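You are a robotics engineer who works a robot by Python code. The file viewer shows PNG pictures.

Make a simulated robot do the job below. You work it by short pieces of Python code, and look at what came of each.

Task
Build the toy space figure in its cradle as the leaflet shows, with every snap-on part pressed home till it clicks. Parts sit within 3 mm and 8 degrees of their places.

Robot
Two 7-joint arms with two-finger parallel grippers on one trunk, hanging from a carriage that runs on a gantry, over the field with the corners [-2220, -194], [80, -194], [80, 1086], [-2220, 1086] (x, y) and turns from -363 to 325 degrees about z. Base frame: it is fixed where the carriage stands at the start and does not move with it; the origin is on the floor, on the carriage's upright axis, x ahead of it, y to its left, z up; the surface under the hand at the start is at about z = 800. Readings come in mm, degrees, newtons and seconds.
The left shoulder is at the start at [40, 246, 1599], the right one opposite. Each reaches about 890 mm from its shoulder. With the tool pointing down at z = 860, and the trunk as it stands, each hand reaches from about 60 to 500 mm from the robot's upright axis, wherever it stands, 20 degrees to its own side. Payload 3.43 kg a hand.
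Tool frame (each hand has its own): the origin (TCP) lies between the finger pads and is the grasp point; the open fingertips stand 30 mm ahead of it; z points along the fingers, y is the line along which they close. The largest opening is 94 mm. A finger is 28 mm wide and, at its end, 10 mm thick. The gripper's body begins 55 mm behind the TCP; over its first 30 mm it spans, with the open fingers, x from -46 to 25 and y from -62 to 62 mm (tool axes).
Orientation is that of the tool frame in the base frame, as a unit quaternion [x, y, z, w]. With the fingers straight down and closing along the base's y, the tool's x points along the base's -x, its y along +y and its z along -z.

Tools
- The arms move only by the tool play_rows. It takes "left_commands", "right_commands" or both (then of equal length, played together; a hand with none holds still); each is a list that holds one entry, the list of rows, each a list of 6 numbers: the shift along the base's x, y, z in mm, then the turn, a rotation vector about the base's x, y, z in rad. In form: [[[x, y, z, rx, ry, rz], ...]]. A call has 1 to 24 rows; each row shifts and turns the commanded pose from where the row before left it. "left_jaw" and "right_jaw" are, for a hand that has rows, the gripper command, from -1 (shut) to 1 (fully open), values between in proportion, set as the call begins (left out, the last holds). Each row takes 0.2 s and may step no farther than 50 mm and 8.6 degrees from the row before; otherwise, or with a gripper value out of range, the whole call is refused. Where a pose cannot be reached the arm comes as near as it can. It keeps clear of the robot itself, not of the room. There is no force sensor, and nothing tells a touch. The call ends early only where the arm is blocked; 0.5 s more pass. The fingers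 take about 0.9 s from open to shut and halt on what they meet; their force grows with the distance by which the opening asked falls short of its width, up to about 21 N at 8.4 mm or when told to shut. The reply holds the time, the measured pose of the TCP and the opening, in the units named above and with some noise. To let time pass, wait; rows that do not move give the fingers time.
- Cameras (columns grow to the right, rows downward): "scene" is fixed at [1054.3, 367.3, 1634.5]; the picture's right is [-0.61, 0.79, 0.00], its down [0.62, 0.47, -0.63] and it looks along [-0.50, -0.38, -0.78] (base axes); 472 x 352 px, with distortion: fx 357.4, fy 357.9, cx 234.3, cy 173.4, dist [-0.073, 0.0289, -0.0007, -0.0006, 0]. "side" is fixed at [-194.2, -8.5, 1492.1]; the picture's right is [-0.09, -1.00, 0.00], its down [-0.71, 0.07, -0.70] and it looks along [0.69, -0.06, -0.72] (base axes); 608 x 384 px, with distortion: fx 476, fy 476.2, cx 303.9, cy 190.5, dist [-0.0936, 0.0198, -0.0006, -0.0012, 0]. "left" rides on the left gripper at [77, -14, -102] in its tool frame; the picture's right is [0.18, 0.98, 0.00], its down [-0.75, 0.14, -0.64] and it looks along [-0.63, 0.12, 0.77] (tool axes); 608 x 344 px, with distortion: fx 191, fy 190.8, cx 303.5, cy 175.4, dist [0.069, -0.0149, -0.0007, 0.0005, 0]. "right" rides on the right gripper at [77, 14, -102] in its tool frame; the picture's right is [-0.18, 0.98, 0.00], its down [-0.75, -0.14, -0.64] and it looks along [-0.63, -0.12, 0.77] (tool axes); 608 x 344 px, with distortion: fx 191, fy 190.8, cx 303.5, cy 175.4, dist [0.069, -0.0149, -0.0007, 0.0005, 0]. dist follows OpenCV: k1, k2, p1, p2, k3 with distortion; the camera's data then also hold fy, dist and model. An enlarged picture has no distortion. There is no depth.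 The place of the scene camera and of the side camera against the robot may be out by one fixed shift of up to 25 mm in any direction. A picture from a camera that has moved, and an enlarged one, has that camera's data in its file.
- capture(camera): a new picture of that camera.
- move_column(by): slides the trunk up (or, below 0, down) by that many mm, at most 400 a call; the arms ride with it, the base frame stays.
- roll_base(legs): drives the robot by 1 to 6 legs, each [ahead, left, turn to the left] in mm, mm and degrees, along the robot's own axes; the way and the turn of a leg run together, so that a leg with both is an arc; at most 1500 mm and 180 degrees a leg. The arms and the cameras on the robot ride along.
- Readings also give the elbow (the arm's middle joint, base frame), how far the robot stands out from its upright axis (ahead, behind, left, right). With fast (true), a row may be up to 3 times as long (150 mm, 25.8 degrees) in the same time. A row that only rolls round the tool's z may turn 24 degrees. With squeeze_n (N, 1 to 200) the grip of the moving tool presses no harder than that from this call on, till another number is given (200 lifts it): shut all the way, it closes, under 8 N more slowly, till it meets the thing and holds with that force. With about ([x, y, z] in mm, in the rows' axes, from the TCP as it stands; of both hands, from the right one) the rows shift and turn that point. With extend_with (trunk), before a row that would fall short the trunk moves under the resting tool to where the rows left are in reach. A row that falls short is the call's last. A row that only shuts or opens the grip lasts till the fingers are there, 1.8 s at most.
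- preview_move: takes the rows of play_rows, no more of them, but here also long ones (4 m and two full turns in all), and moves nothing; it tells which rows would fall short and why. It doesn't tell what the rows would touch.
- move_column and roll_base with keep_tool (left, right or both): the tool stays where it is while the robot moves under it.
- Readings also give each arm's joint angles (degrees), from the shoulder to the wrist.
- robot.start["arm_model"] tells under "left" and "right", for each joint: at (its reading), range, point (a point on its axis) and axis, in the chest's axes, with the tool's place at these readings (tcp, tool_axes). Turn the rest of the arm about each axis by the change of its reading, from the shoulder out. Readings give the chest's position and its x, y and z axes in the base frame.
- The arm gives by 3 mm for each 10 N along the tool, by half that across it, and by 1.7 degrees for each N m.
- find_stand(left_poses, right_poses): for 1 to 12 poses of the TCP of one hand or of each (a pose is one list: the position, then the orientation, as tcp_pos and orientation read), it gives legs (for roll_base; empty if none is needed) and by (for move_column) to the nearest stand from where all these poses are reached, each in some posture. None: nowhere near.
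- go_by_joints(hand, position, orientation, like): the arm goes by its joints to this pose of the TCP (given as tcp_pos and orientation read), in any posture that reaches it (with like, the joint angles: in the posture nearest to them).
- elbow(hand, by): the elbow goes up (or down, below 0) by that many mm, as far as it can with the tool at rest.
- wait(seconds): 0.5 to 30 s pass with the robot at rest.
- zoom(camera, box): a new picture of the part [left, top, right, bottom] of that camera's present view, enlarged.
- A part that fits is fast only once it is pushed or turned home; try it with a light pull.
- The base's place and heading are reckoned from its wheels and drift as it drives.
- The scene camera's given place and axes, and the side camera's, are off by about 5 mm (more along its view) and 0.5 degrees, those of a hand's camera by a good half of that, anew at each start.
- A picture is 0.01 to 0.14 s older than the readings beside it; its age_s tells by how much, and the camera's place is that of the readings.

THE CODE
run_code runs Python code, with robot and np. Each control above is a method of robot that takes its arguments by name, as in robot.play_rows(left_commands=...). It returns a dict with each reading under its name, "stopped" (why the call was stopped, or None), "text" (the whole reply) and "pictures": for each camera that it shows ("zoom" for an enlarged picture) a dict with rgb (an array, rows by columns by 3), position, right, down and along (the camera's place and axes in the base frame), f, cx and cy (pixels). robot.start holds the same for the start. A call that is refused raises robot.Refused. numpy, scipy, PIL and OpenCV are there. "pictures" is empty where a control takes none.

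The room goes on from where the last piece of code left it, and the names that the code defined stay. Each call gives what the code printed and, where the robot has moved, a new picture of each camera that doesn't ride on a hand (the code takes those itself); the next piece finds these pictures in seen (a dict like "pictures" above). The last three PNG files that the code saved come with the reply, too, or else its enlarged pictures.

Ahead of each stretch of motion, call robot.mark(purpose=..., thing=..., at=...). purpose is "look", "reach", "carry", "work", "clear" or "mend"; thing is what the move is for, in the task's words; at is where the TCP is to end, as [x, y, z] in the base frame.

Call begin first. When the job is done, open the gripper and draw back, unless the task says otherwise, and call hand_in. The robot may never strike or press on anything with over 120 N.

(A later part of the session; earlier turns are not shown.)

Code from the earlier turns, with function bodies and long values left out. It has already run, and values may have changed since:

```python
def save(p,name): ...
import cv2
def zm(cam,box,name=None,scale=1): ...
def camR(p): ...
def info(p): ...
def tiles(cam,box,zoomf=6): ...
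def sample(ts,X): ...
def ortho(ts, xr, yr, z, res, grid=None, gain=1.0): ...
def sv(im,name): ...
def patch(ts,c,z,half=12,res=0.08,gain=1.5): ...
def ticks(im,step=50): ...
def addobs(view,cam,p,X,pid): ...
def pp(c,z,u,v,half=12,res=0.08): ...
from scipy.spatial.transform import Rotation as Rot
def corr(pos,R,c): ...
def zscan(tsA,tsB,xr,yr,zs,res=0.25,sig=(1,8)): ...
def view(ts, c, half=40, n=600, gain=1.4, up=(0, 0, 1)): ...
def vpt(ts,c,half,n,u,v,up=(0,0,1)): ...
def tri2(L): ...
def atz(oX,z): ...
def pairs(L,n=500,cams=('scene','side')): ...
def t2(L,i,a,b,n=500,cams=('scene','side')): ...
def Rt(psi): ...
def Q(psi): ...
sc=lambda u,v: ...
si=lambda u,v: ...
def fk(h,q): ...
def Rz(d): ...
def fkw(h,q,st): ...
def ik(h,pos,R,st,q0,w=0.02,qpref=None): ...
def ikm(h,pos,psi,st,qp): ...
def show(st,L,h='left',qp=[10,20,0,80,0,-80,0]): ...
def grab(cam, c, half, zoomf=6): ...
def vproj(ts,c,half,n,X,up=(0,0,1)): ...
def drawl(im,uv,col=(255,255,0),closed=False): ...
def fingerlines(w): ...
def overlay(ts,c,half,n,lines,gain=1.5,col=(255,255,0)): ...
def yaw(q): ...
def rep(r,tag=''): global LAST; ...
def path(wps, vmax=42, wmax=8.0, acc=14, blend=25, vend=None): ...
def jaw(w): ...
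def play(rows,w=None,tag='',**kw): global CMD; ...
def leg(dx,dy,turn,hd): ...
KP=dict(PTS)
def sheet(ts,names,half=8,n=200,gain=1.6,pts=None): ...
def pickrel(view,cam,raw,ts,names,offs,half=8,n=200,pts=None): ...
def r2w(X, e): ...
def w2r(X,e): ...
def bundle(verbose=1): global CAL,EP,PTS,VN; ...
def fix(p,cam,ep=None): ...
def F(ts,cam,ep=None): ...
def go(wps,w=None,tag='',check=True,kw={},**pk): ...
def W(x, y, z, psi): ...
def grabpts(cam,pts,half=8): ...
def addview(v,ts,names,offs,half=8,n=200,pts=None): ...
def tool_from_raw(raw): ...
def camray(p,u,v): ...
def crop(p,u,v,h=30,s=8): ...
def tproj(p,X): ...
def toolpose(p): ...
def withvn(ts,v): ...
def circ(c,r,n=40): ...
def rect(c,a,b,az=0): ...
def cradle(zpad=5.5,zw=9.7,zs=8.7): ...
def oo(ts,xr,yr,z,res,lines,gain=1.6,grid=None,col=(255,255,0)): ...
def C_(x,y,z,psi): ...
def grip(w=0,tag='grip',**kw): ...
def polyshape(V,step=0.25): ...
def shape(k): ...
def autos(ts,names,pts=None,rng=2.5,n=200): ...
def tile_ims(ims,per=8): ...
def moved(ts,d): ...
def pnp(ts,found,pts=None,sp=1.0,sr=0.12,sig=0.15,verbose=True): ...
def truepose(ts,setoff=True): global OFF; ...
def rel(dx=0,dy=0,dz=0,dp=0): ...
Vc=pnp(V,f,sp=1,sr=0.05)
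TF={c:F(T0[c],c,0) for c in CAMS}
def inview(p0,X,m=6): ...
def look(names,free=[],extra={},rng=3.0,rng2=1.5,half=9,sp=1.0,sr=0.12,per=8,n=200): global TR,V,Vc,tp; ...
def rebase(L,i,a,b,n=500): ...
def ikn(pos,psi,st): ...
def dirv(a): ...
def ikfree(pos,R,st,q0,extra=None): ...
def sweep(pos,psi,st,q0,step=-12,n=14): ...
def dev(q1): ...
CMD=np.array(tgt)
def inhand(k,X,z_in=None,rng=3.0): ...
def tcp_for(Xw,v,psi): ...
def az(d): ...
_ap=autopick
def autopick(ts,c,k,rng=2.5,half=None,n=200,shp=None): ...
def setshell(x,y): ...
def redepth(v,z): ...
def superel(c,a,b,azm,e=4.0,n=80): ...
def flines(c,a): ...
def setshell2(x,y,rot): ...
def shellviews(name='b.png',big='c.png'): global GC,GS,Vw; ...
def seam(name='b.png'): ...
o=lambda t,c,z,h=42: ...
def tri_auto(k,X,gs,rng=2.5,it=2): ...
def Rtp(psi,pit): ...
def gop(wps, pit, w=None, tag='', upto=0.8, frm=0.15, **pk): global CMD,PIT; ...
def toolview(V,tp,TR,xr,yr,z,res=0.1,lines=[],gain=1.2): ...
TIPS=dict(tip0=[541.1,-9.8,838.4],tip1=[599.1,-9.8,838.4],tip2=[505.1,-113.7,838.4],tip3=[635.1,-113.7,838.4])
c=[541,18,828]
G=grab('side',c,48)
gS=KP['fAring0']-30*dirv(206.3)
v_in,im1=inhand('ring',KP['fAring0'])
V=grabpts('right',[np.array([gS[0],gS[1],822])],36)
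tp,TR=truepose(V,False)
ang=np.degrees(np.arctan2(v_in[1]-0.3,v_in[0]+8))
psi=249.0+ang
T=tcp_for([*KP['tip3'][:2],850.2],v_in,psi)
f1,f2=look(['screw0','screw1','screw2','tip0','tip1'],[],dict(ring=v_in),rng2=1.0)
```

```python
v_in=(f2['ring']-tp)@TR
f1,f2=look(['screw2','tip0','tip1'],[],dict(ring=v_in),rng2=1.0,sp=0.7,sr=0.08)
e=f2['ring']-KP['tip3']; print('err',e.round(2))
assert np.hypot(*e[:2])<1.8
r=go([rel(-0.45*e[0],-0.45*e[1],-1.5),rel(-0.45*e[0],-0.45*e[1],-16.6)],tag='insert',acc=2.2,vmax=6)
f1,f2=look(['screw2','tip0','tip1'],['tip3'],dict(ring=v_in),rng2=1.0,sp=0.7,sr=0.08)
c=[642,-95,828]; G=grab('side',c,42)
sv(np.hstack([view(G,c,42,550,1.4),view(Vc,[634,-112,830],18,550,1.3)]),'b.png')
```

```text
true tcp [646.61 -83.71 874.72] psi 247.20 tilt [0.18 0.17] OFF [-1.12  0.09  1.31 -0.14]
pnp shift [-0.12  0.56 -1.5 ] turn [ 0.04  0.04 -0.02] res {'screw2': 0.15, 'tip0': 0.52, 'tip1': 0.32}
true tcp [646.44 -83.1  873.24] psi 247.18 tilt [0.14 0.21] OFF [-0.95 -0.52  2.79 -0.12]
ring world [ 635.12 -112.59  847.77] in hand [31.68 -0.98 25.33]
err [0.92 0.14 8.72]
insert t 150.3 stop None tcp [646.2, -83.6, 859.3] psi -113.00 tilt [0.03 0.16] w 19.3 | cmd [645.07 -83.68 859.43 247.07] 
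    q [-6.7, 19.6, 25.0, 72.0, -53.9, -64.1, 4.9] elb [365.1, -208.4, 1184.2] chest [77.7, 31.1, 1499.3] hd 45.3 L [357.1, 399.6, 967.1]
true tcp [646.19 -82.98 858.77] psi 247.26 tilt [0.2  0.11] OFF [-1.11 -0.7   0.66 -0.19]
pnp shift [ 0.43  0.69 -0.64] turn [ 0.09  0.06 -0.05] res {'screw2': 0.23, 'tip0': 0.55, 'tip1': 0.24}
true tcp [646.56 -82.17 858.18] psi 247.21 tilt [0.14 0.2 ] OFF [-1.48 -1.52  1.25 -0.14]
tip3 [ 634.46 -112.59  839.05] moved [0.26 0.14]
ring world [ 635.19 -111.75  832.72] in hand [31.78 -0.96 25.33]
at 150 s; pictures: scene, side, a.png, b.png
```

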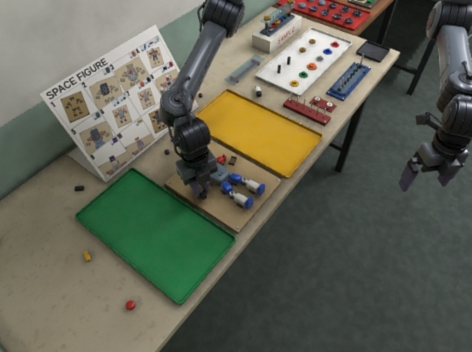

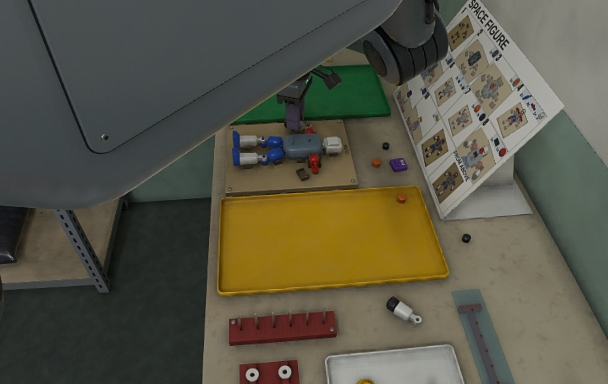

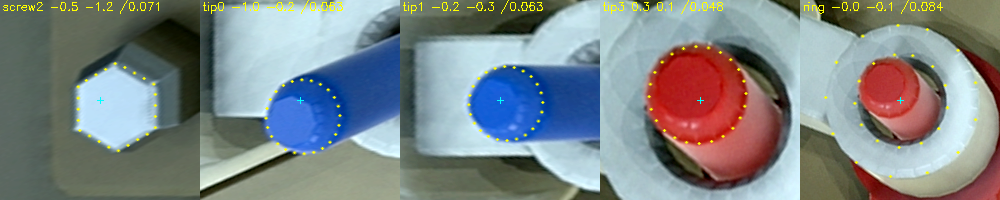

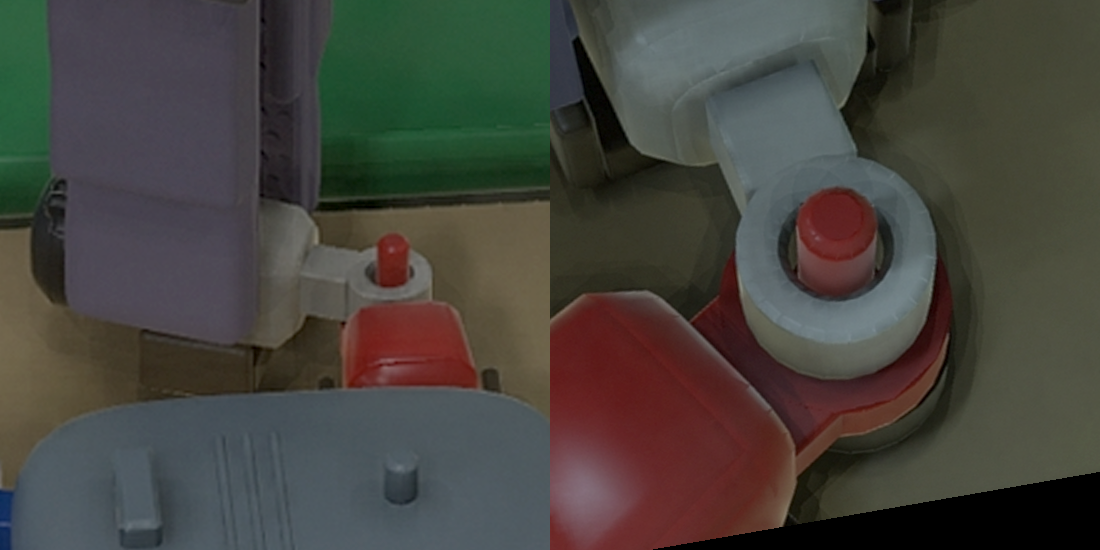

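```python
r=go([rel(-0.4,0,-0.6)],tag='seat',acc=3)
robot.mark(purpose="clear",thing="forearm",at=[646,-83,895])
r=grip(34,'open')
gS=KP['fBring0']-30*dirv(224.1); print(gS)
OFF=np.array([0.0,0.3,0.3,0.0])
robot.mark(purpose="reach",thing="second forearm",at=[float(gS[0]),float(gS[1]),840])
wps=[rel(0,0,38),C_(gS[0],gS[1],896,224.1),C_(gS[0],gS[1],860,224.1)]
print(robot.preview_move(right_commands=[path(wps+[C_(gS[0],gS[1],840,224.1)],blend=16)])['text'])
r=go(wps,tag='to fB',blend=16)
f1,f2=look(['fBring0'],half=12,sr=0.05,rng=4)
save(zm('right',[200,20,400,200]),'b.png')
```

```text
seat t 150.7 stop None tcp [646.0, -83.4, 858.9] psi -113.00 tilt [0.1  0.06] w 19.3 | cmd [644.67 -83.68 858.83 247.07] 
    q [-6.7, 19.6, 24.9, 72.0, -53.7, -64.1, 4.9] elb [365.1, -208.4, 1184.2] chest [77.8, 31.0, 1499.4] hd 45.3 L [357.2, 399.4, 967.1]
open t 151.5 stop None tcp [646.3, -82.0, 858.4] psi -113.00 tilt [0.1  0.06] w 34.2 | cmd [644.67 -83.68 858.83 247.07] 
    q [-6.7, 19.6, 24.7, 71.9, -53.5, -64.0, 4.8] elb [365.1, -208.4, 1184.2] chest [77.8, 31.0, 1499.3] hd 45.3 L [357.1, 399.5, 967.1]
[ 172.93378893 -218.6926161   814.73      ]
every row is in reach
to fB t 156.8 stop None tcp [172.2, -218.8, 858.4] psi -135.33 tilt [0.21 0.09] w 34.2 | cmd [ 172.93 -218.39  860.3   224.1 ] 
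    q [-42.7, 48.6, -65.1, 104.1, 30.9, -41.4, 51.5] elb [337.7, -394.1, 1314.4] chest [77.7, 31.1, 1500.0] hd 45.3 L [357.1, 399.6, 967.1]
true tcp [ 174.78 -218.42  859.87] psi 224.60 tilt [0.06 0.13] OFF [-1.84  0.03  0.43 -0.5 ]
pnp shift [-0.71  0.5  -0.14] turn [0. 0. 0.] res {'fBring0': 0.02}
true tcp [ 174.06 -217.91  859.74] psi 224.60 tilt [0.06 0.14] OFF [-1.12 -0.48  0.56 -0.5 ]
at 157 s; pictures: scene, side, a.png, b.png
```

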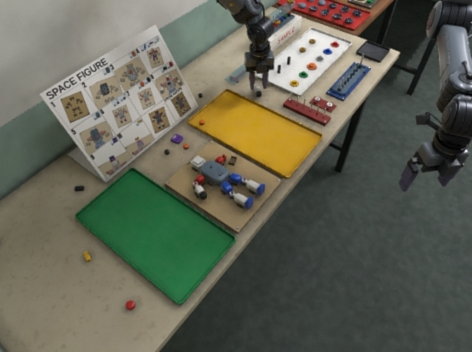

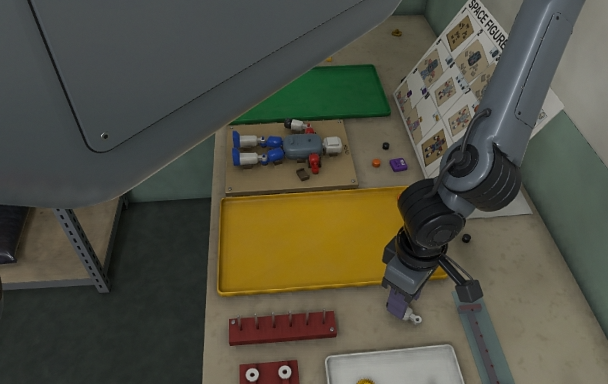

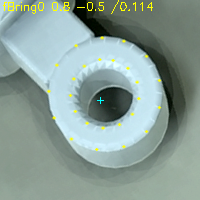

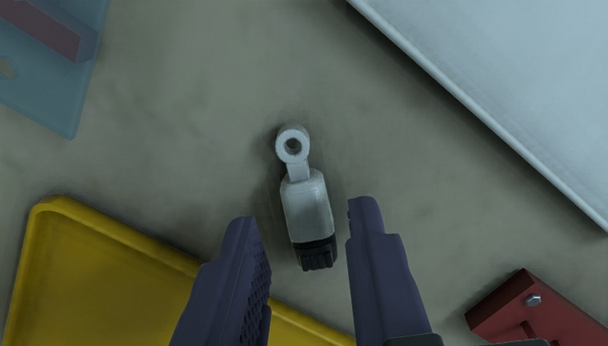

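```python
OFF=np.array([-0.6,0.0,0.4,-0.3])
r=go([C_(gS[0],gS[1],840.3,224.1)],tag='down',acc=6,vmax=14,vend=4)
r=grip(0)
v_in,im1=inhand('ring',KP['fBring0'])
ang=np.degrees(np.arctan2(v_in[1]-0.3,v_in[0]+8)); print('ang',ang)
assert abs(ang)<4 and 17<LAST['right_width']<23
GS=grab('side',[570,-60,835],85); GC=grab('scene',[570,-60,835],85); ims=[im1[:200,:200]]
for k in TIPS:
    KP[k],e=tri_auto('tip',KP[k],(GS,GC),1.3); print(k,KP[k],e); ims+=[autopick(g,KP[k],k,0.3)[2] for g in (GS,GC)]
sv(tile_ims(ims,9),'b.png')
psi=290.2+ang; T=tcp_for([*KP['tip2'][:2],850.2],v_in,psi); print(psi,T)
OFF=np.array([-0.5,-0.7,0.8,-0.1])
robot.mark(purpose="carry",thing="second forearm",at=[float(T[0]),float(T[1]),858])
r=go([rel(0,0,48),C_(T[0],T[1],889,psi),C_(*T,psi)],tag='carry',blend=18)
f1,f2=look(['screw0','screw2','tip0','tip1','tip3'],[],dict(ring=v_in),rng2=1.0,sp=0.8,sr=0.1)
print('err',(f2['ring']-KP['tip2']).round(2))
```

```text
down t 157.9 stop None tcp [173.1, -216.9, 840.2] psi -135.95 tilt [0.17 0.19] w 34.2 | cmd [ 172.33 -218.69  840.7   223.8 ] 
    q [-41.5, 46.5, -64.2, 100.2, 28.3, -40.0, 53.4] elb [331.0, -383.5, 1298.9] chest [77.7, 31.1, 1499.9] hd 45.3 L [357.0, 399.6, 967.1]
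grip t 158.7 stop None tcp [173.1, -217.0, 840.1] psi -135.95 tilt [0.21 0.09] w 19.1 | cmd [ 172.33 -218.69  840.7   223.8 ] 
    q [-41.5, 46.5, -64.2, 100.2, 28.3, -40.0, 53.4] elb [331.0, -383.5, 1298.9] chest [77.8, 31.0, 1499.9] hd 45.3 L [357.1, 399.5, 967.1]
true tcp [ 175.26 -219.42  840.41] psi 224.05 tilt [0.04 0.21] OFF [-2.92  0.73  0.29 -0.25]
ring in hand [32.11 -0.33 25.41]
ang -0.8958774820181493
tip0 [541.21  -8.85 838.46] [0.02, 0.02]
tip1 [598.27  -8.78 838.8 ] [0.06, 0.06]
tip2 [ 504.77 -112.48  838.84] [0.08, 0.08]
tip3 [ 634.34 -112.18  839.06] [0.09, 0.09]
289.30412251798185 [493.84781334 -82.28790421 875.60604262]
carry t 161.8 stop None tcp [494.2, -82.0, 876.3] psi -70.62 tilt [0.04 0.25] w 19.1 | cmd [493.35 -82.99 876.41 289.2 ] 
    q [-5.1, 63.0, -48.5, 101.1, -39.7, -35.5, 31.2] elb [492.9, -317.7, 1325.3] chest [77.8, 31.0, 1499.8] hd 45.3 L [357.2, 399.5, 967.1]
true tcp [494.36 -82.02 875.84] psi 289.25 tilt [0.12 0.34] OFF [-1.01 -0.96  0.57 -0.05]
pnp shift [-1.03  1.62 -0.56] turn [-0.14 -0.32  0.02] res {'screw0': 0.1, 'screw2': 0.91, 'tip0': 2.76, 'tip1': 0.07, 'tip3': 0.13}
true tcp [493.87 -80.66 875.03] psi 289.27 tilt [0.45 0.2 ] OFF [-0.53 -2.33  1.38 -0.07]
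ring world [ 505.   -110.73  849.6 ] in hand [32.08 -0.36 25.41]
err [ 0.23  1.75 10.76]
at 162 s; pictures: scene, side, b.png, a.png
```

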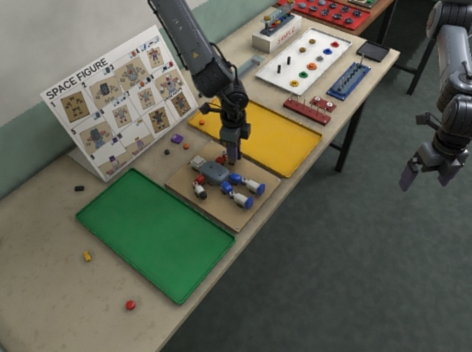

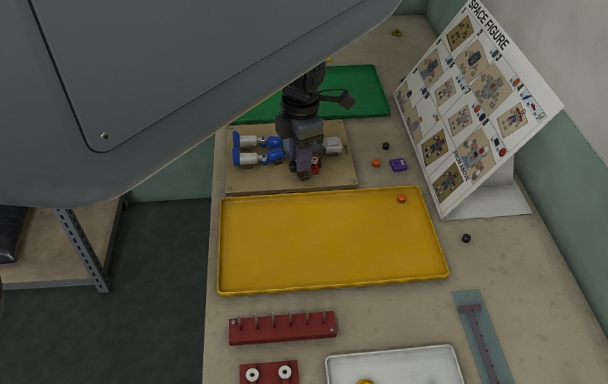

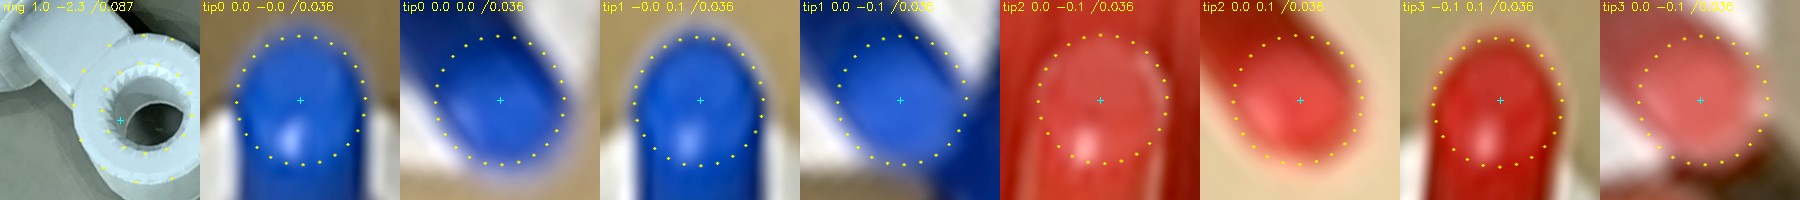

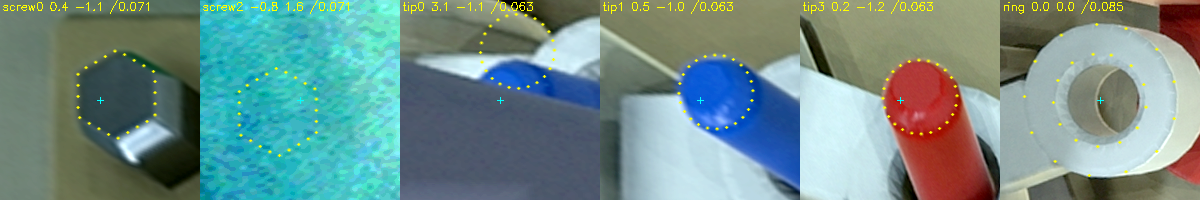

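```python
v_in=(f2['ring']-tp)@TR
r=go([rel(-0.1,-0.9,-1.2),rel(-0.1,-0.9,-17.6)],tag='insert',acc=1.8,vmax=6)
f1,f2=look(['screw0','tip1','tip3'],['tip2'],dict(ring=v_in),rng2=1.0,sp=0.7,sr=0.08)
c=[498,-95,828]; G=grab('side',c,42)
sv(np.hstack([view(G,c,42,550,1.4),view(Vc,[505,-112,830],18,550,1.3)]),'b.png')
```

```text
insert t 163.1 stop None tcp [494.7, -84.4, 860.0] psi -70.78 tilt [0.04 0.25] w 19.1 | cmd [493.25 -83.89 858.81 289.2 ] 
    q [-4.9, 61.1, -49.2, 97.8, -37.8, -34.9, 28.6] elb [488.9, -311.3, 1315.1] chest [77.8, 31.0, 1499.8] hd 45.3 L [357.2, 399.5, 967.1]
true tcp [494.19 -83.77 859.85] psi 289.24 tilt [0.07 0.26] OFF [-0.95 -0.12 -1.04 -0.03]
pnp shift [-0.49  1.32 -0.32] turn [ 0.03 -0.03  0.02] res {'screw0': 0.11, 'tip1': 0.19, 'tip3': 0.11}
true tcp [493.75 -82.4  859.57] psi 289.25 tilt [0.1  0.29] OFF [-0.5  -1.49 -0.76 -0.05]
tip2 [ 504.31 -113.14  838.84] moved [-0.46 -0.66]
ring world [ 504.71 -112.4   834.03] in hand [32.04 -0.38 25.4 ]
at 163 s; pictures: scene, side, a.png, b.png
```

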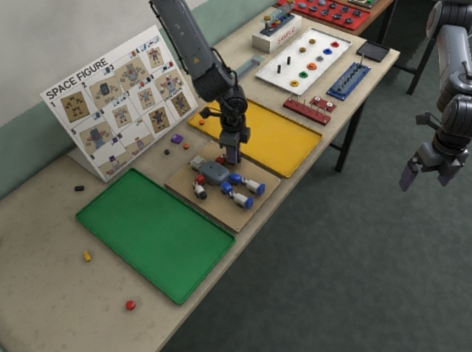

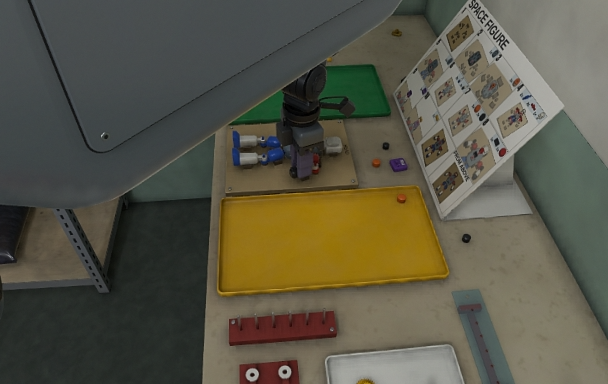

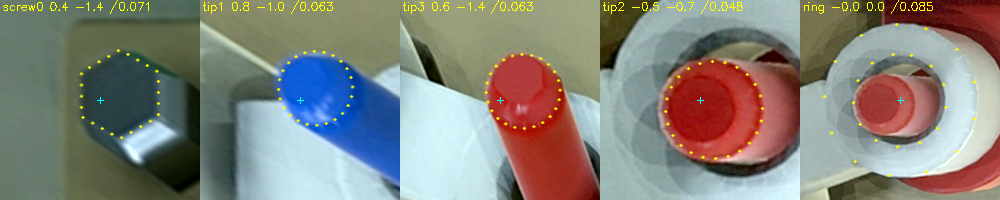

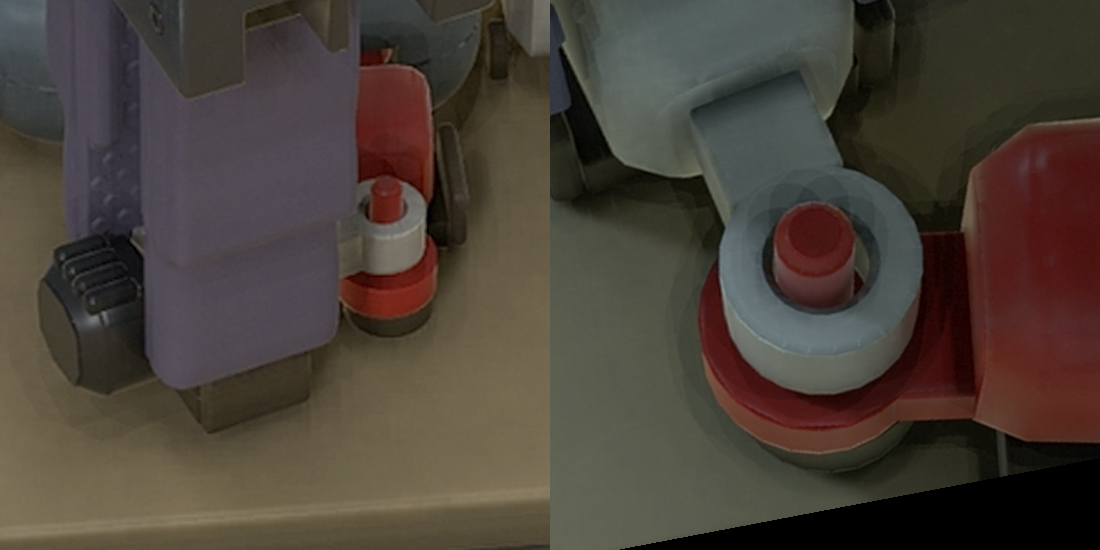

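```python
r=go([rel(0,0,-1.0)],tag='seat',acc=3)
def cylshape(ts,c,r_,h):
    # silhouette of an upright cylinder seen from the camera, on the plane of its base
    t=(c-ts[0]['position'])[:2]/(ts[0]['position'][2]-c[2]-h); k=(ts[0]['position'][2]-c[2])/(ts[0]['position'][2]-c[2]-h)
    u=t/np.linalg.norm(t); P,N=polyshape(circ([0,0,0],r_,48)[:,:2],10)
    near=P@u<0.5; far=P@u>-0.5
    return [(P[near],N[near]),(P[far]*k+h*t,N[far])]
def cappick(ts,c,r_,h,rng=2.5,n=260):
    c=np.array(c,float); return _ap(ts,c,'cap',rng,None,n,cylshape(ts,c,r_,h))
CAPS=dict(oA=([528.8,-246.9,800.8],8.6),oB=([418.4,-275.5,804.7],8.6),kA=([582.4,-279.3,800.8],7.3),kB=([311,-375,800.8],7.3))
ims=[]
for k,(c,r_) in CAPS.items():
    for cam in ('scene','side','right'):
        if k=='kB' and cam=='right': ims.append(np.zeros((260,260,3),np.uint8)); continue
        X,s,im=cappick(TF[cam],c,r_,9.3); print(k,cam,X.round(2),round(s,2)); ims.append(im)
sv(tile_ims(ims,6),'a.png')
```

```text
seat t 163.4 stop None tcp [492.5, -83.7, 858.7] psi -70.78 tilt [0.04 0.25] w 19.1 | cmd [493.25 -83.89 857.81 289.2 ] 
    q [-4.9, 61.0, -49.3, 97.5, -37.6, -34.9, 28.4] elb [488.9, -311.3, 1315.1] chest [77.7, 31.0, 1499.8] hd 45.3 L [357.1, 399.5, 967.0]
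oA scene [ 528.74 -248.06  800.8 ] 0.69
oA side [ 528.66 -247.76  800.8 ] 0.81
oA right [ 528.96 -247.96  800.8 ] 0.72
oB scene [ 417.86 -276.6   804.7 ] 0.68
oB side [ 417.96 -276.28  804.7 ] 0.71
oB right [ 418.24 -276.56  804.7 ] 0.61
kA scene [ 582.14 -280.6   800.8 ] 0.75
kA side [ 582.38 -280.42  800.8 ] 0.86
kA right [ 582.66 -280.5   800.8 ] 0.82
kB scene [ 310.34 -376.38  800.8 ] 0.78
kB side [ 310.8  -376.14  800.8 ] 0.86
at 163 s; pictures: scene, side, a.png
```

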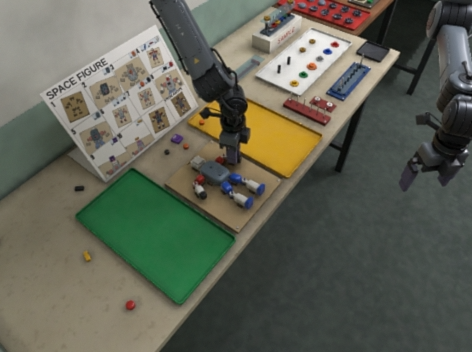

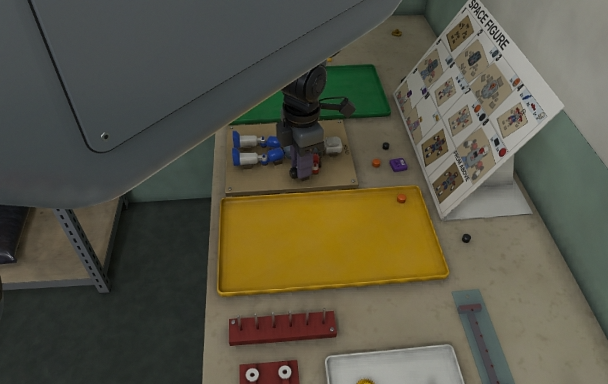

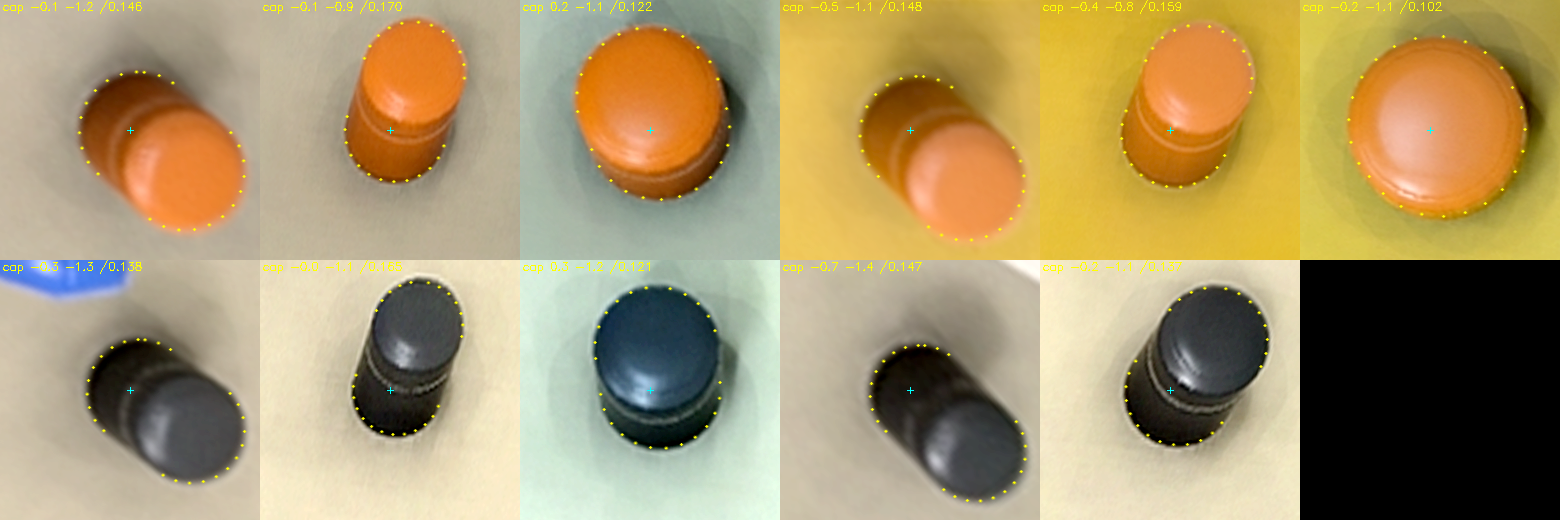

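```python
CAPS=dict(oA=([528.8,-247.9,800.8],8.6),oB=([418.0,-276.45,804.7],8.6),kA=([582.4,-280.5,800.8],7.3),kB=([310.6,-376.25,800.8],7.3))
robot.mark(purpose="clear",thing="second forearm",at=[494,-83,885])
r=grip(30,'open')
c=np.array(CAPS['oB'][0]); g=c-5*dirv(270)
OFF=np.array([-0.3,-0.5,0.0,-0.1])
robot.mark(purpose="reach",thing="orange cap",at=[float(g[0]),float(g[1]),840])
r=go([rel(0,0,30),C_(g[0],g[1],887,270),C_(g[0],g[1],853,270)],tag='to oB',blend=16)
def caplook(c,r_,h=9.3,rng=3.0):
    global V,tp,TR
    c=np.array(c,float); V=grabpts('right',[c+[0,0,5]],20); tp,TR=truepose(V,False)
    zt=np.mean([tp[2],LAST['right_tcp_pos'][2],CMD[2]-0.3]); V=moved(V,np.array([0,0,zt-tp[2],0,0,0])); tp[2]=zt
    X,s,im=cappick(V,c,r_,h,rng,300); v=(X-tp)@TR; print('zt %.2f'%zt,'seen at',(X-c).round(2),'in hand',v.round(2)); return X,v,im
X,v,im=caplook(c,8.6); sv(im,'a.png')
```

```text
open t 164.2 stop None tcp [492.5, -83.6, 858.7] psi -70.78 tilt [0.04 0.25] w 30.3 | cmd [493.25 -83.89 857.81 289.2 ] 
    q [-4.9, 61.0, -49.3, 97.6, -37.6, -34.9, 28.4] elb [488.9, -311.3, 1315.1] chest [77.8, 31.0, 1499.8] hd 45.3 L [357.1, 399.5, 967.1]
to oB t 166.5 stop None tcp [419.4, -269.3, 854.7] psi -90.00 tilt [0. 0.] w 30.3 | cmd [ 417.7  -271.95  853.    269.9 ] 
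    q [-30.4, 73.8, -55.3, 99.4, -3.5, -23.3, 37.5] elb [476.0, -371.9, 1387.9] chest [77.8, 31.0, 1499.8] hd 45.3 L [357.2, 399.5, 967.1]
true tcp [ 419.85 -270.59  854.68] psi 270.09 tilt [-0.09  0.  ] OFF [-2.15 -1.36 -1.68 -0.19]
zt 854.03 seen at [ 0.7  -1.96  0.  ] in hand [ 7.81  1.09 49.33]
at 166 s; pictures: scene, side, a.png
```

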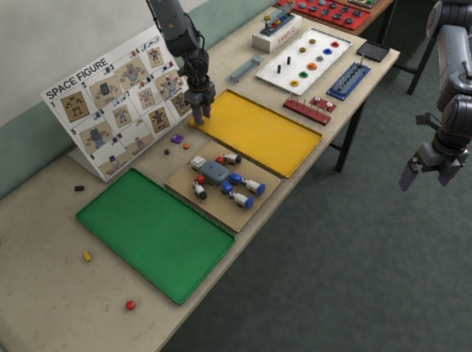

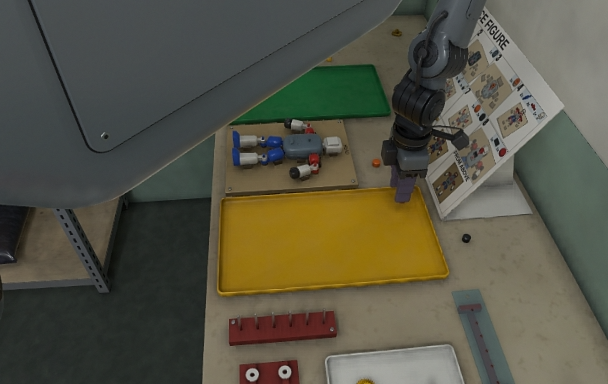

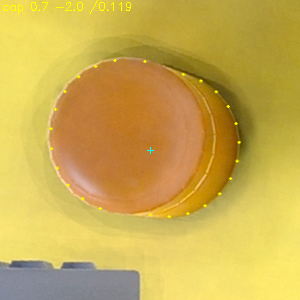

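```python
r=go([rel(-0.4,-1.4,-14.0)],tag='down',acc=5,vmax=10,vend=3)
X,v,im=caplook(c,8.6)
tpw=tp-(X-c)
def tipcheck(tpw,TR,w,name='b.png',cams=('side','scene')):
    FL=[l@TR.T+tpw for l in fingerlines(w+1.2)]; cc=tpw+[0,0,-26]
    sv(np.hstack([overlay(grab(k,cc,32),cc,32,700,FL,1.7) for k in cams]),name)
tipcheck(tpw,TR,LAST['right_width']); sv(im,'a.png')
```

```text
down t 167.6 stop None tcp [417.4, -271.7, 838.8] psi -90.00 tilt [-0.08  0.08] w 30.3 | cmd [ 417.3  -273.35  839.    269.9 ] 
    q [-29.5, 71.1, -55.4, 96.1, -4.0, -22.5, 36.1] elb [470.2, -370.8, 1377.3] chest [77.7, 31.0, 1499.8] hd 45.3 L [357.1, 399.5, 967.0]
true tcp [ 418.24 -272.39  838.83] psi 270.00 tilt [-0.05 -0.04] OFF [-0.94 -0.96  0.17 -0.1 ]
zt 838.78 seen at [ 0.78 -1.88  0.  ] in hand [ 5.92 -0.56 34.08]
at 168 s; pictures: scene, side, b.png, a.png
```

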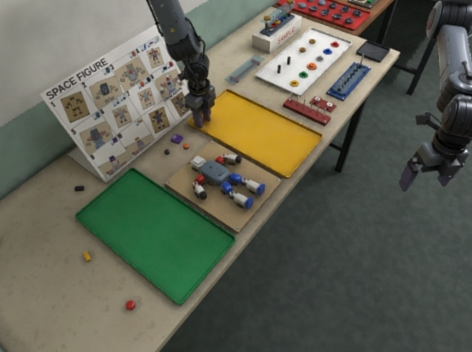

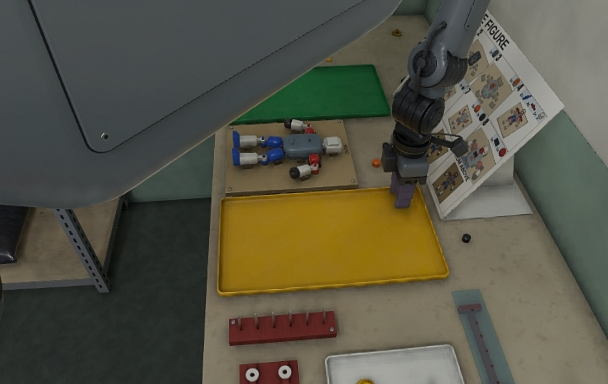

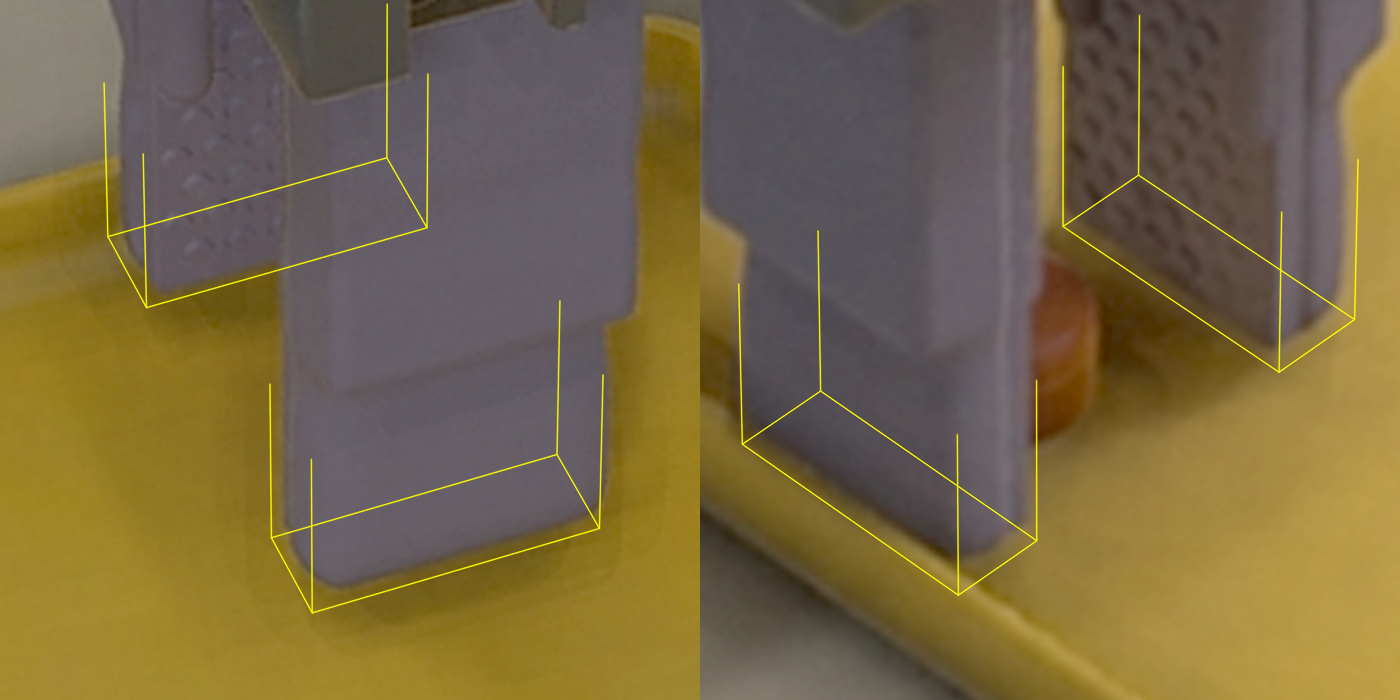

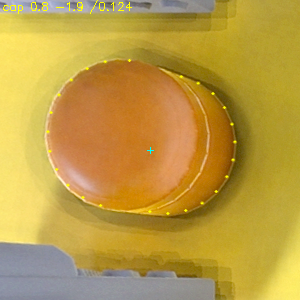

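```python
r=grip(0)
X,cap_in,im=caplook(c,8.6); sv(im,'b.png')
assert 15<LAST['right_width']<18
psi=270; T=tcp_for([*KP['tip0'][:2],843.5],cap_in,psi); print(T)
OFF=np.array([-0.3,-0.9,0.5,-0.1])
robot.mark(purpose="carry",thing="orange cap",at=[float(T[0]),float(T[1]),867])
r=go([rel(0,0,54),C_(T[0],T[1],893,psi),C_(*T,psi)],tag='carry',blend=18)
def heldcap(v,r_,h=9.3,rng=1.2):
    c=tp+TR@v; ts=moved(grabpts('right',[c+[0,0,5]],18),np.r_[Vc[0]['position']-V[0]['position'],Rot.from_matrix(camR(Vc[0]).T@camR(V[0])).as_rotvec()])
    X,s,im=cappick(ts,c,r_,h,rng,300); print('cap world',X.round(2),'in hand',((X-tp)@TR).round(2)); return X,im,ts
f1,f2=look(['screw0','screw2','tip1'],['tip0'],{},sp=0.8,sr=0.1)
X,im,ts=heldcap(cap_in,8.6); print('err',(X-KP['tip0']).round(2))
sv(np.hstack([cv2.resize(im,(500,500)),oo(ts,[525,557],[-28,4],838.6,0.064,[circ(KP['tip0'],2.35),circ([*KP['tip0'][:2],832.7],2.35),circ([*KP['tip0'][:2],832.7],6.45)],1.4)[:500,:500]]),'c.png')
```

```text
grip t 168.4 stop None tcp [417.4, -271.8, 838.7] psi -90.00 tilt [-0.08  0.08] w 16.7 | cmd [ 417.3  -273.35  839.    269.9 ] 
    q [-29.5, 71.0, -55.4, 96.0, -4.0, -22.5, 36.1] elb [470.2, -370.8, 1377.3] chest [77.8, 31.0, 1499.8] hd 45.3 L [357.1, 399.5, 967.0]
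true tcp [ 418.24 -272.4   838.72] psi 270.00 tilt [-0.04 -0.05] OFF [-0.94 -0.95  0.28 -0.1 ]
zt 838.71 seen at [ 0.22 -1.82  0.  ] in hand [ 5.84  0.   34.01]
[541.21105445  -3.01102492 877.51125772]
carry t 171.0 stop None tcp [542.0, -2.1, 878.1] psi -90.00 tilt [-0.08 -0.08] w 16.7 | cmd [540.91  -3.91 878.01 269.9 ] 
    q [6.8, 52.3, -44.7, 90.9, -54.6, -38.0, 51.5] elb [494.4, -264.5, 1280.0] chest [77.8, 31.0, 1499.4] hd 45.3 L [357.2, 399.5, 967.1]
true tcp [541.16  -1.94 879.42] psi 270.05 tilt [-0.02 -0.14] OFF [-0.25 -1.97 -1.41 -0.15]
pnp shift [ 0.51  0.69 -1.24] turn [-0.01 -0.02  0.  ] res {'screw0': 0.03, 'screw2': 0.06, 'tip1': 0.02}
true tcp [541.71  -1.26 878.17] psi 270.05 tilt [ 0.   -0.15] OFF [-0.8  -2.65 -0.16 -0.15]
tip0 [539.79 -10.81 838.46] moved [-1.42 -1.96]
cap world [541.79  -7.29 844.18] in hand [ 5.94 -0.08 34.01]
err [0.58 1.56 5.72]
at 171 s; pictures: scene, side, b.png, a.png, c.png
```

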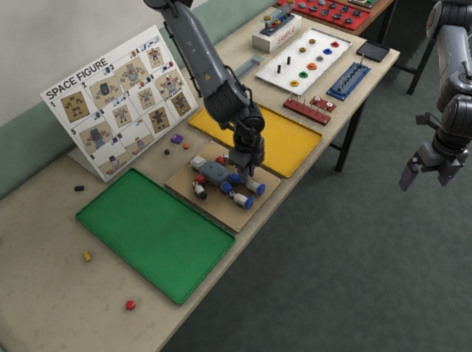

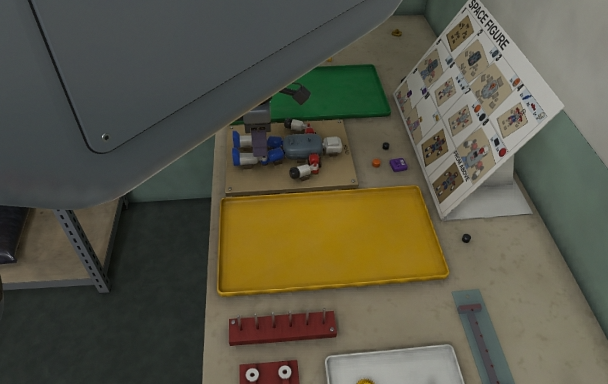

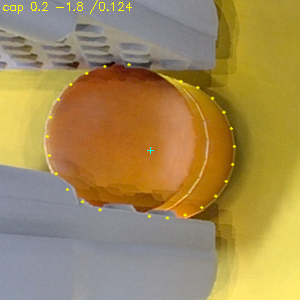

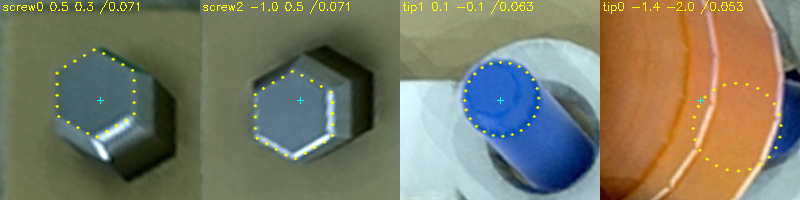

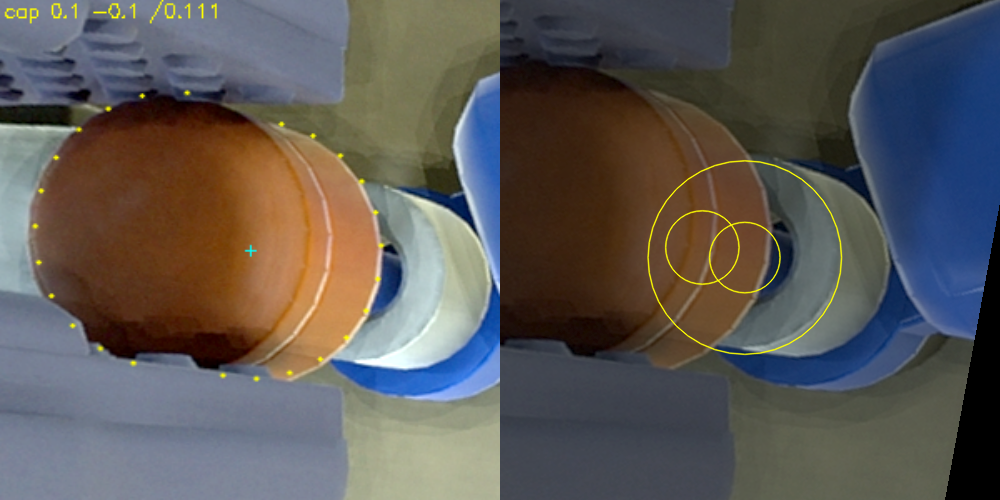

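```python
cap_in=(X-tp)@TR
r=go([rel(-0.3,-0.9,-3.2)],tag='align',acc=3)
f1,f2=look(['screw0','screw2','tip1'],[],{},sp=0.8,sr=0.1)
X,im,ts=heldcap(cap_in,8.6); print('err',(X-KP['tip0']).round(2))
```

```text
align t 171.9 stop None tcp [541.2, -3.2, 875.4] psi -90.00 tilt [-0.08 -0.08] w 16.7 | cmd [540.61  -4.81 874.81 269.9 ] 
    q [6.5, 52.2, -44.9, 90.5, -53.8, -37.8, 50.9] elb [495.8, -259.6, 1279.1] chest [77.8, 31.0, 1499.4] hd 45.3 L [357.2, 399.5, 967.1]
true tcp [540.49  -4.82 875.07] psi 270.08 tilt [-0.09 -0.08] OFF [ 0.12  0.01 -0.25 -0.18]
pnp shift [ 0.71  1.48 -0.44] turn [ 0.02 -0.05 -0.02] res {'screw0': 0.01, 'screw2': 0.05, 'tip1': 0.06}
true tcp [541.32  -3.32 874.66] psi 270.06 tilt [-0.04 -0.06] OFF [-0.71 -1.49  0.15 -0.16]
cap world [541.38  -9.3  840.66] in hand [ 5.94 -0.08 34.01]
err [ 0.17 -0.45  2.2 ]
at 172 s; pictures: scene, side, a.png
```

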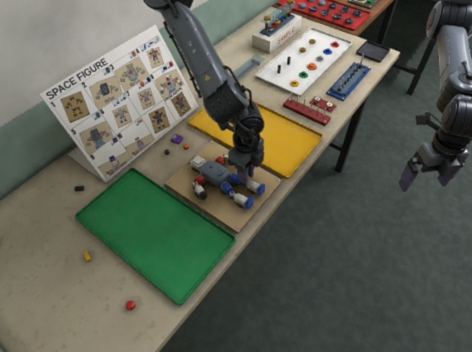

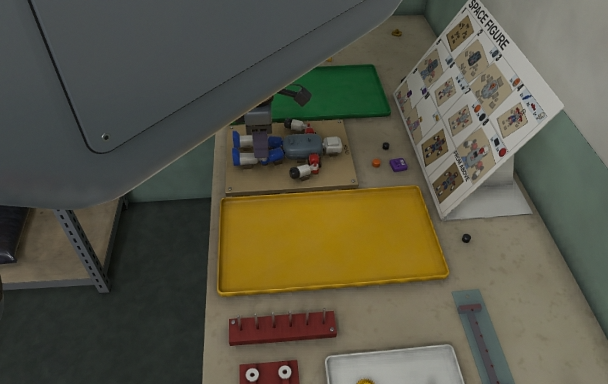

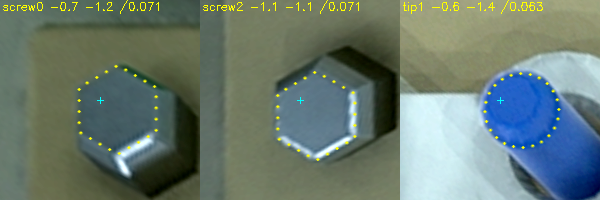

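```python
robot.mark(purpose="work",thing="orange cap",at=[541.2,-3,867])
r=go([rel(0,0.1,-8.2)],tag='lower',acc=2,vmax=3)
f1,f2=look(['screw0','screw2','tip1'],[],{},sp=0.8,sr=0.1)
X,im,ts=heldcap(cap_in,8.6); print('err',(X-KP['tip0']).round(2))
def jview(c,name='b.png',h=22,extra=None):
    ims=[view(grab(k,c,h),c,h,520,1.6) for k in ('side','scene')]+[view(extra or ts,c,h*0.8,520,1.6)]
    sv(np.hstack(ims),name)
jview([541,-9,836])
```

```text
lower t 172.9 stop None tcp [541.4, -3.4, 867.0] psi -90.00 tilt [-0.08  0.08] w 16.7 | cmd [540.61  -4.71 866.61 269.9 ] 
    q [6.6, 51.4, -45.3, 88.8, -52.5, -37.5, 49.4] elb [495.7, -257.5, 1274.1] chest [77.8, 31.1, 1499.4] hd 45.3 L [357.1, 399.6, 967.1]
true tcp [542.38  -4.21 867.55] psi 270.06 tilt [-0.12 -0.02] OFF [-1.77 -0.5  -0.94 -0.16]
pnp shift [-0.71  1.37 -0.74] turn [0.01 0.01 0.02] res {'screw0': 0.01, 'screw2': 0.04, 'tip1': 0.07}
true tcp [541.63  -2.81 866.83] psi 270.08 tilt [-0.12 -0.  ] OFF [-1.02 -1.9  -0.21 -0.18]
cap world [541.49  -8.54 832.82] in hand [ 5.72  0.08 34.01]
err [ 0.28  0.31 -5.64]
at 173 s; pictures: scene, side, a.png, b.png
```

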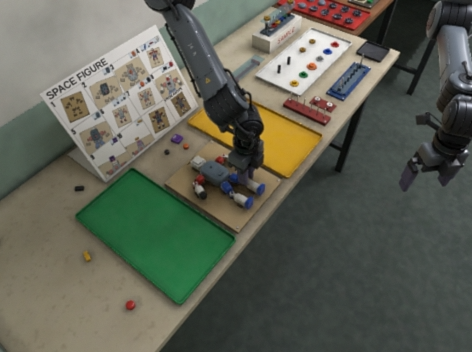

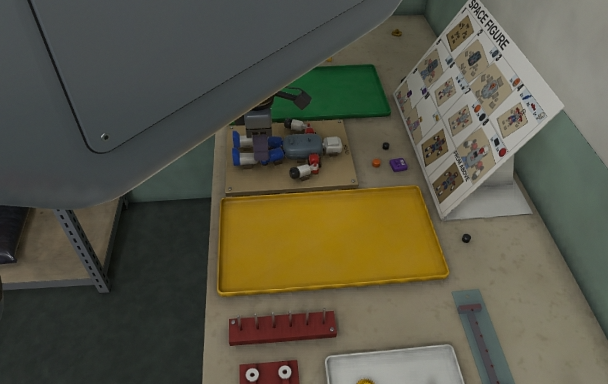

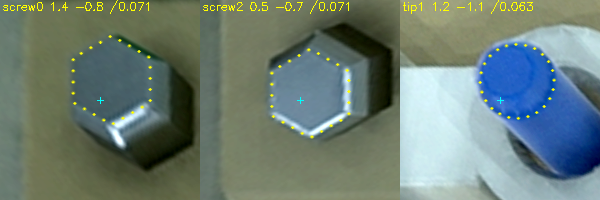

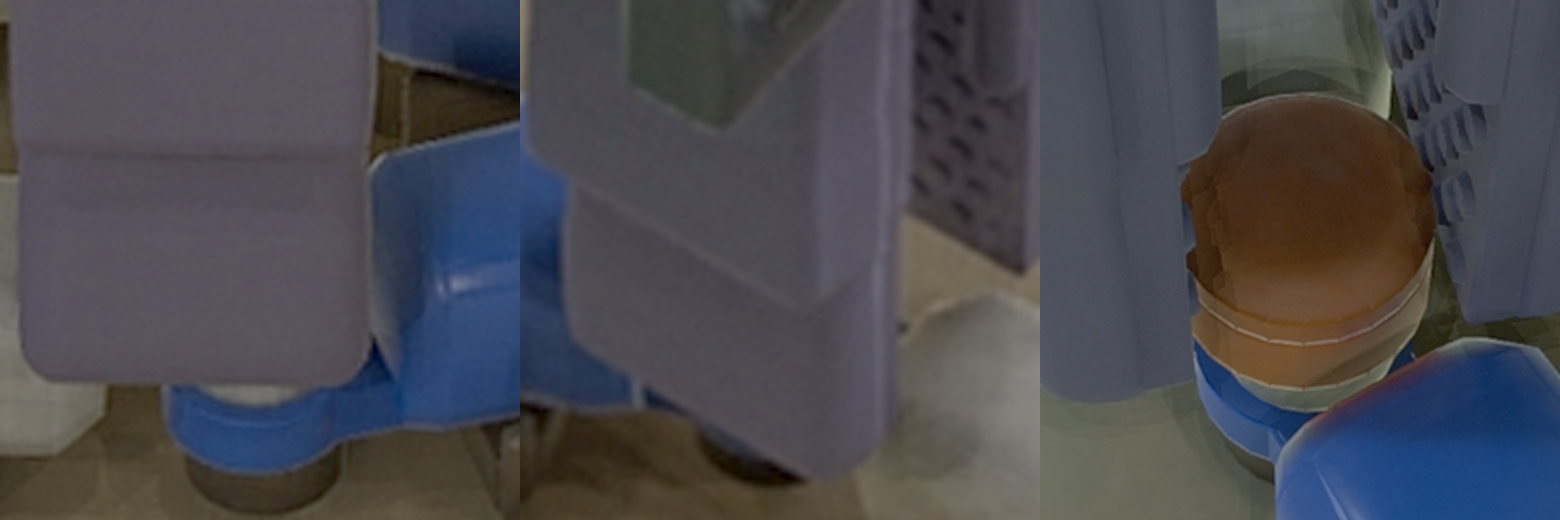

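```python
r=play([[0,0,-2,0,0,0]]*3,tag='press')
f1,f2=look(['screw0','screw2','tip1'],[],{},sp=0.8,sr=0.1)
X,im,ts=heldcap(cap_in,8.6,rng=2.5); print('err',(X-KP['tip0']).round(2))
jview([541,-9,836])
```

```text
press t 173.9 stop None tcp [542.9, -2.9, 866.7] psi -89.92 tilt [-0.08 -0.08] w 16.7 | cmd [540.61  -4.71 860.61 269.9 ] 
    q [6.8, 51.2, -45.4, 88.5, -52.6, -37.6, 49.3] elb [492.6, -255.0, 1272.0] chest [78.1, 30.9, 1499.5] hd 45.3 L [357.7, 399.2, 966.8]
true tcp [542.51  -5.14 867.53] psi 270.07 tilt [-0.14 -0.04] OFF [-1.9   0.43 -6.92 -0.17]
pnp shift [-0.22  2.66 -1.51] turn [-0.04 -0.03  0.03] res {'screw0': 0.06, 'screw2': 0.09, 'tip1': 0.19}
true tcp [542.3   -2.55 865.96] psi 270.11 tilt [-0.11 -0.08] OFF [-1.69 -2.16 -5.35 -0.21]
cap world [542.19  -8.26 831.97] in hand [ 5.67  0.06 34.01]
err [ 0.98  0.59 -6.49]
at 174 s; pictures: scene, side, a.png, b.png
```

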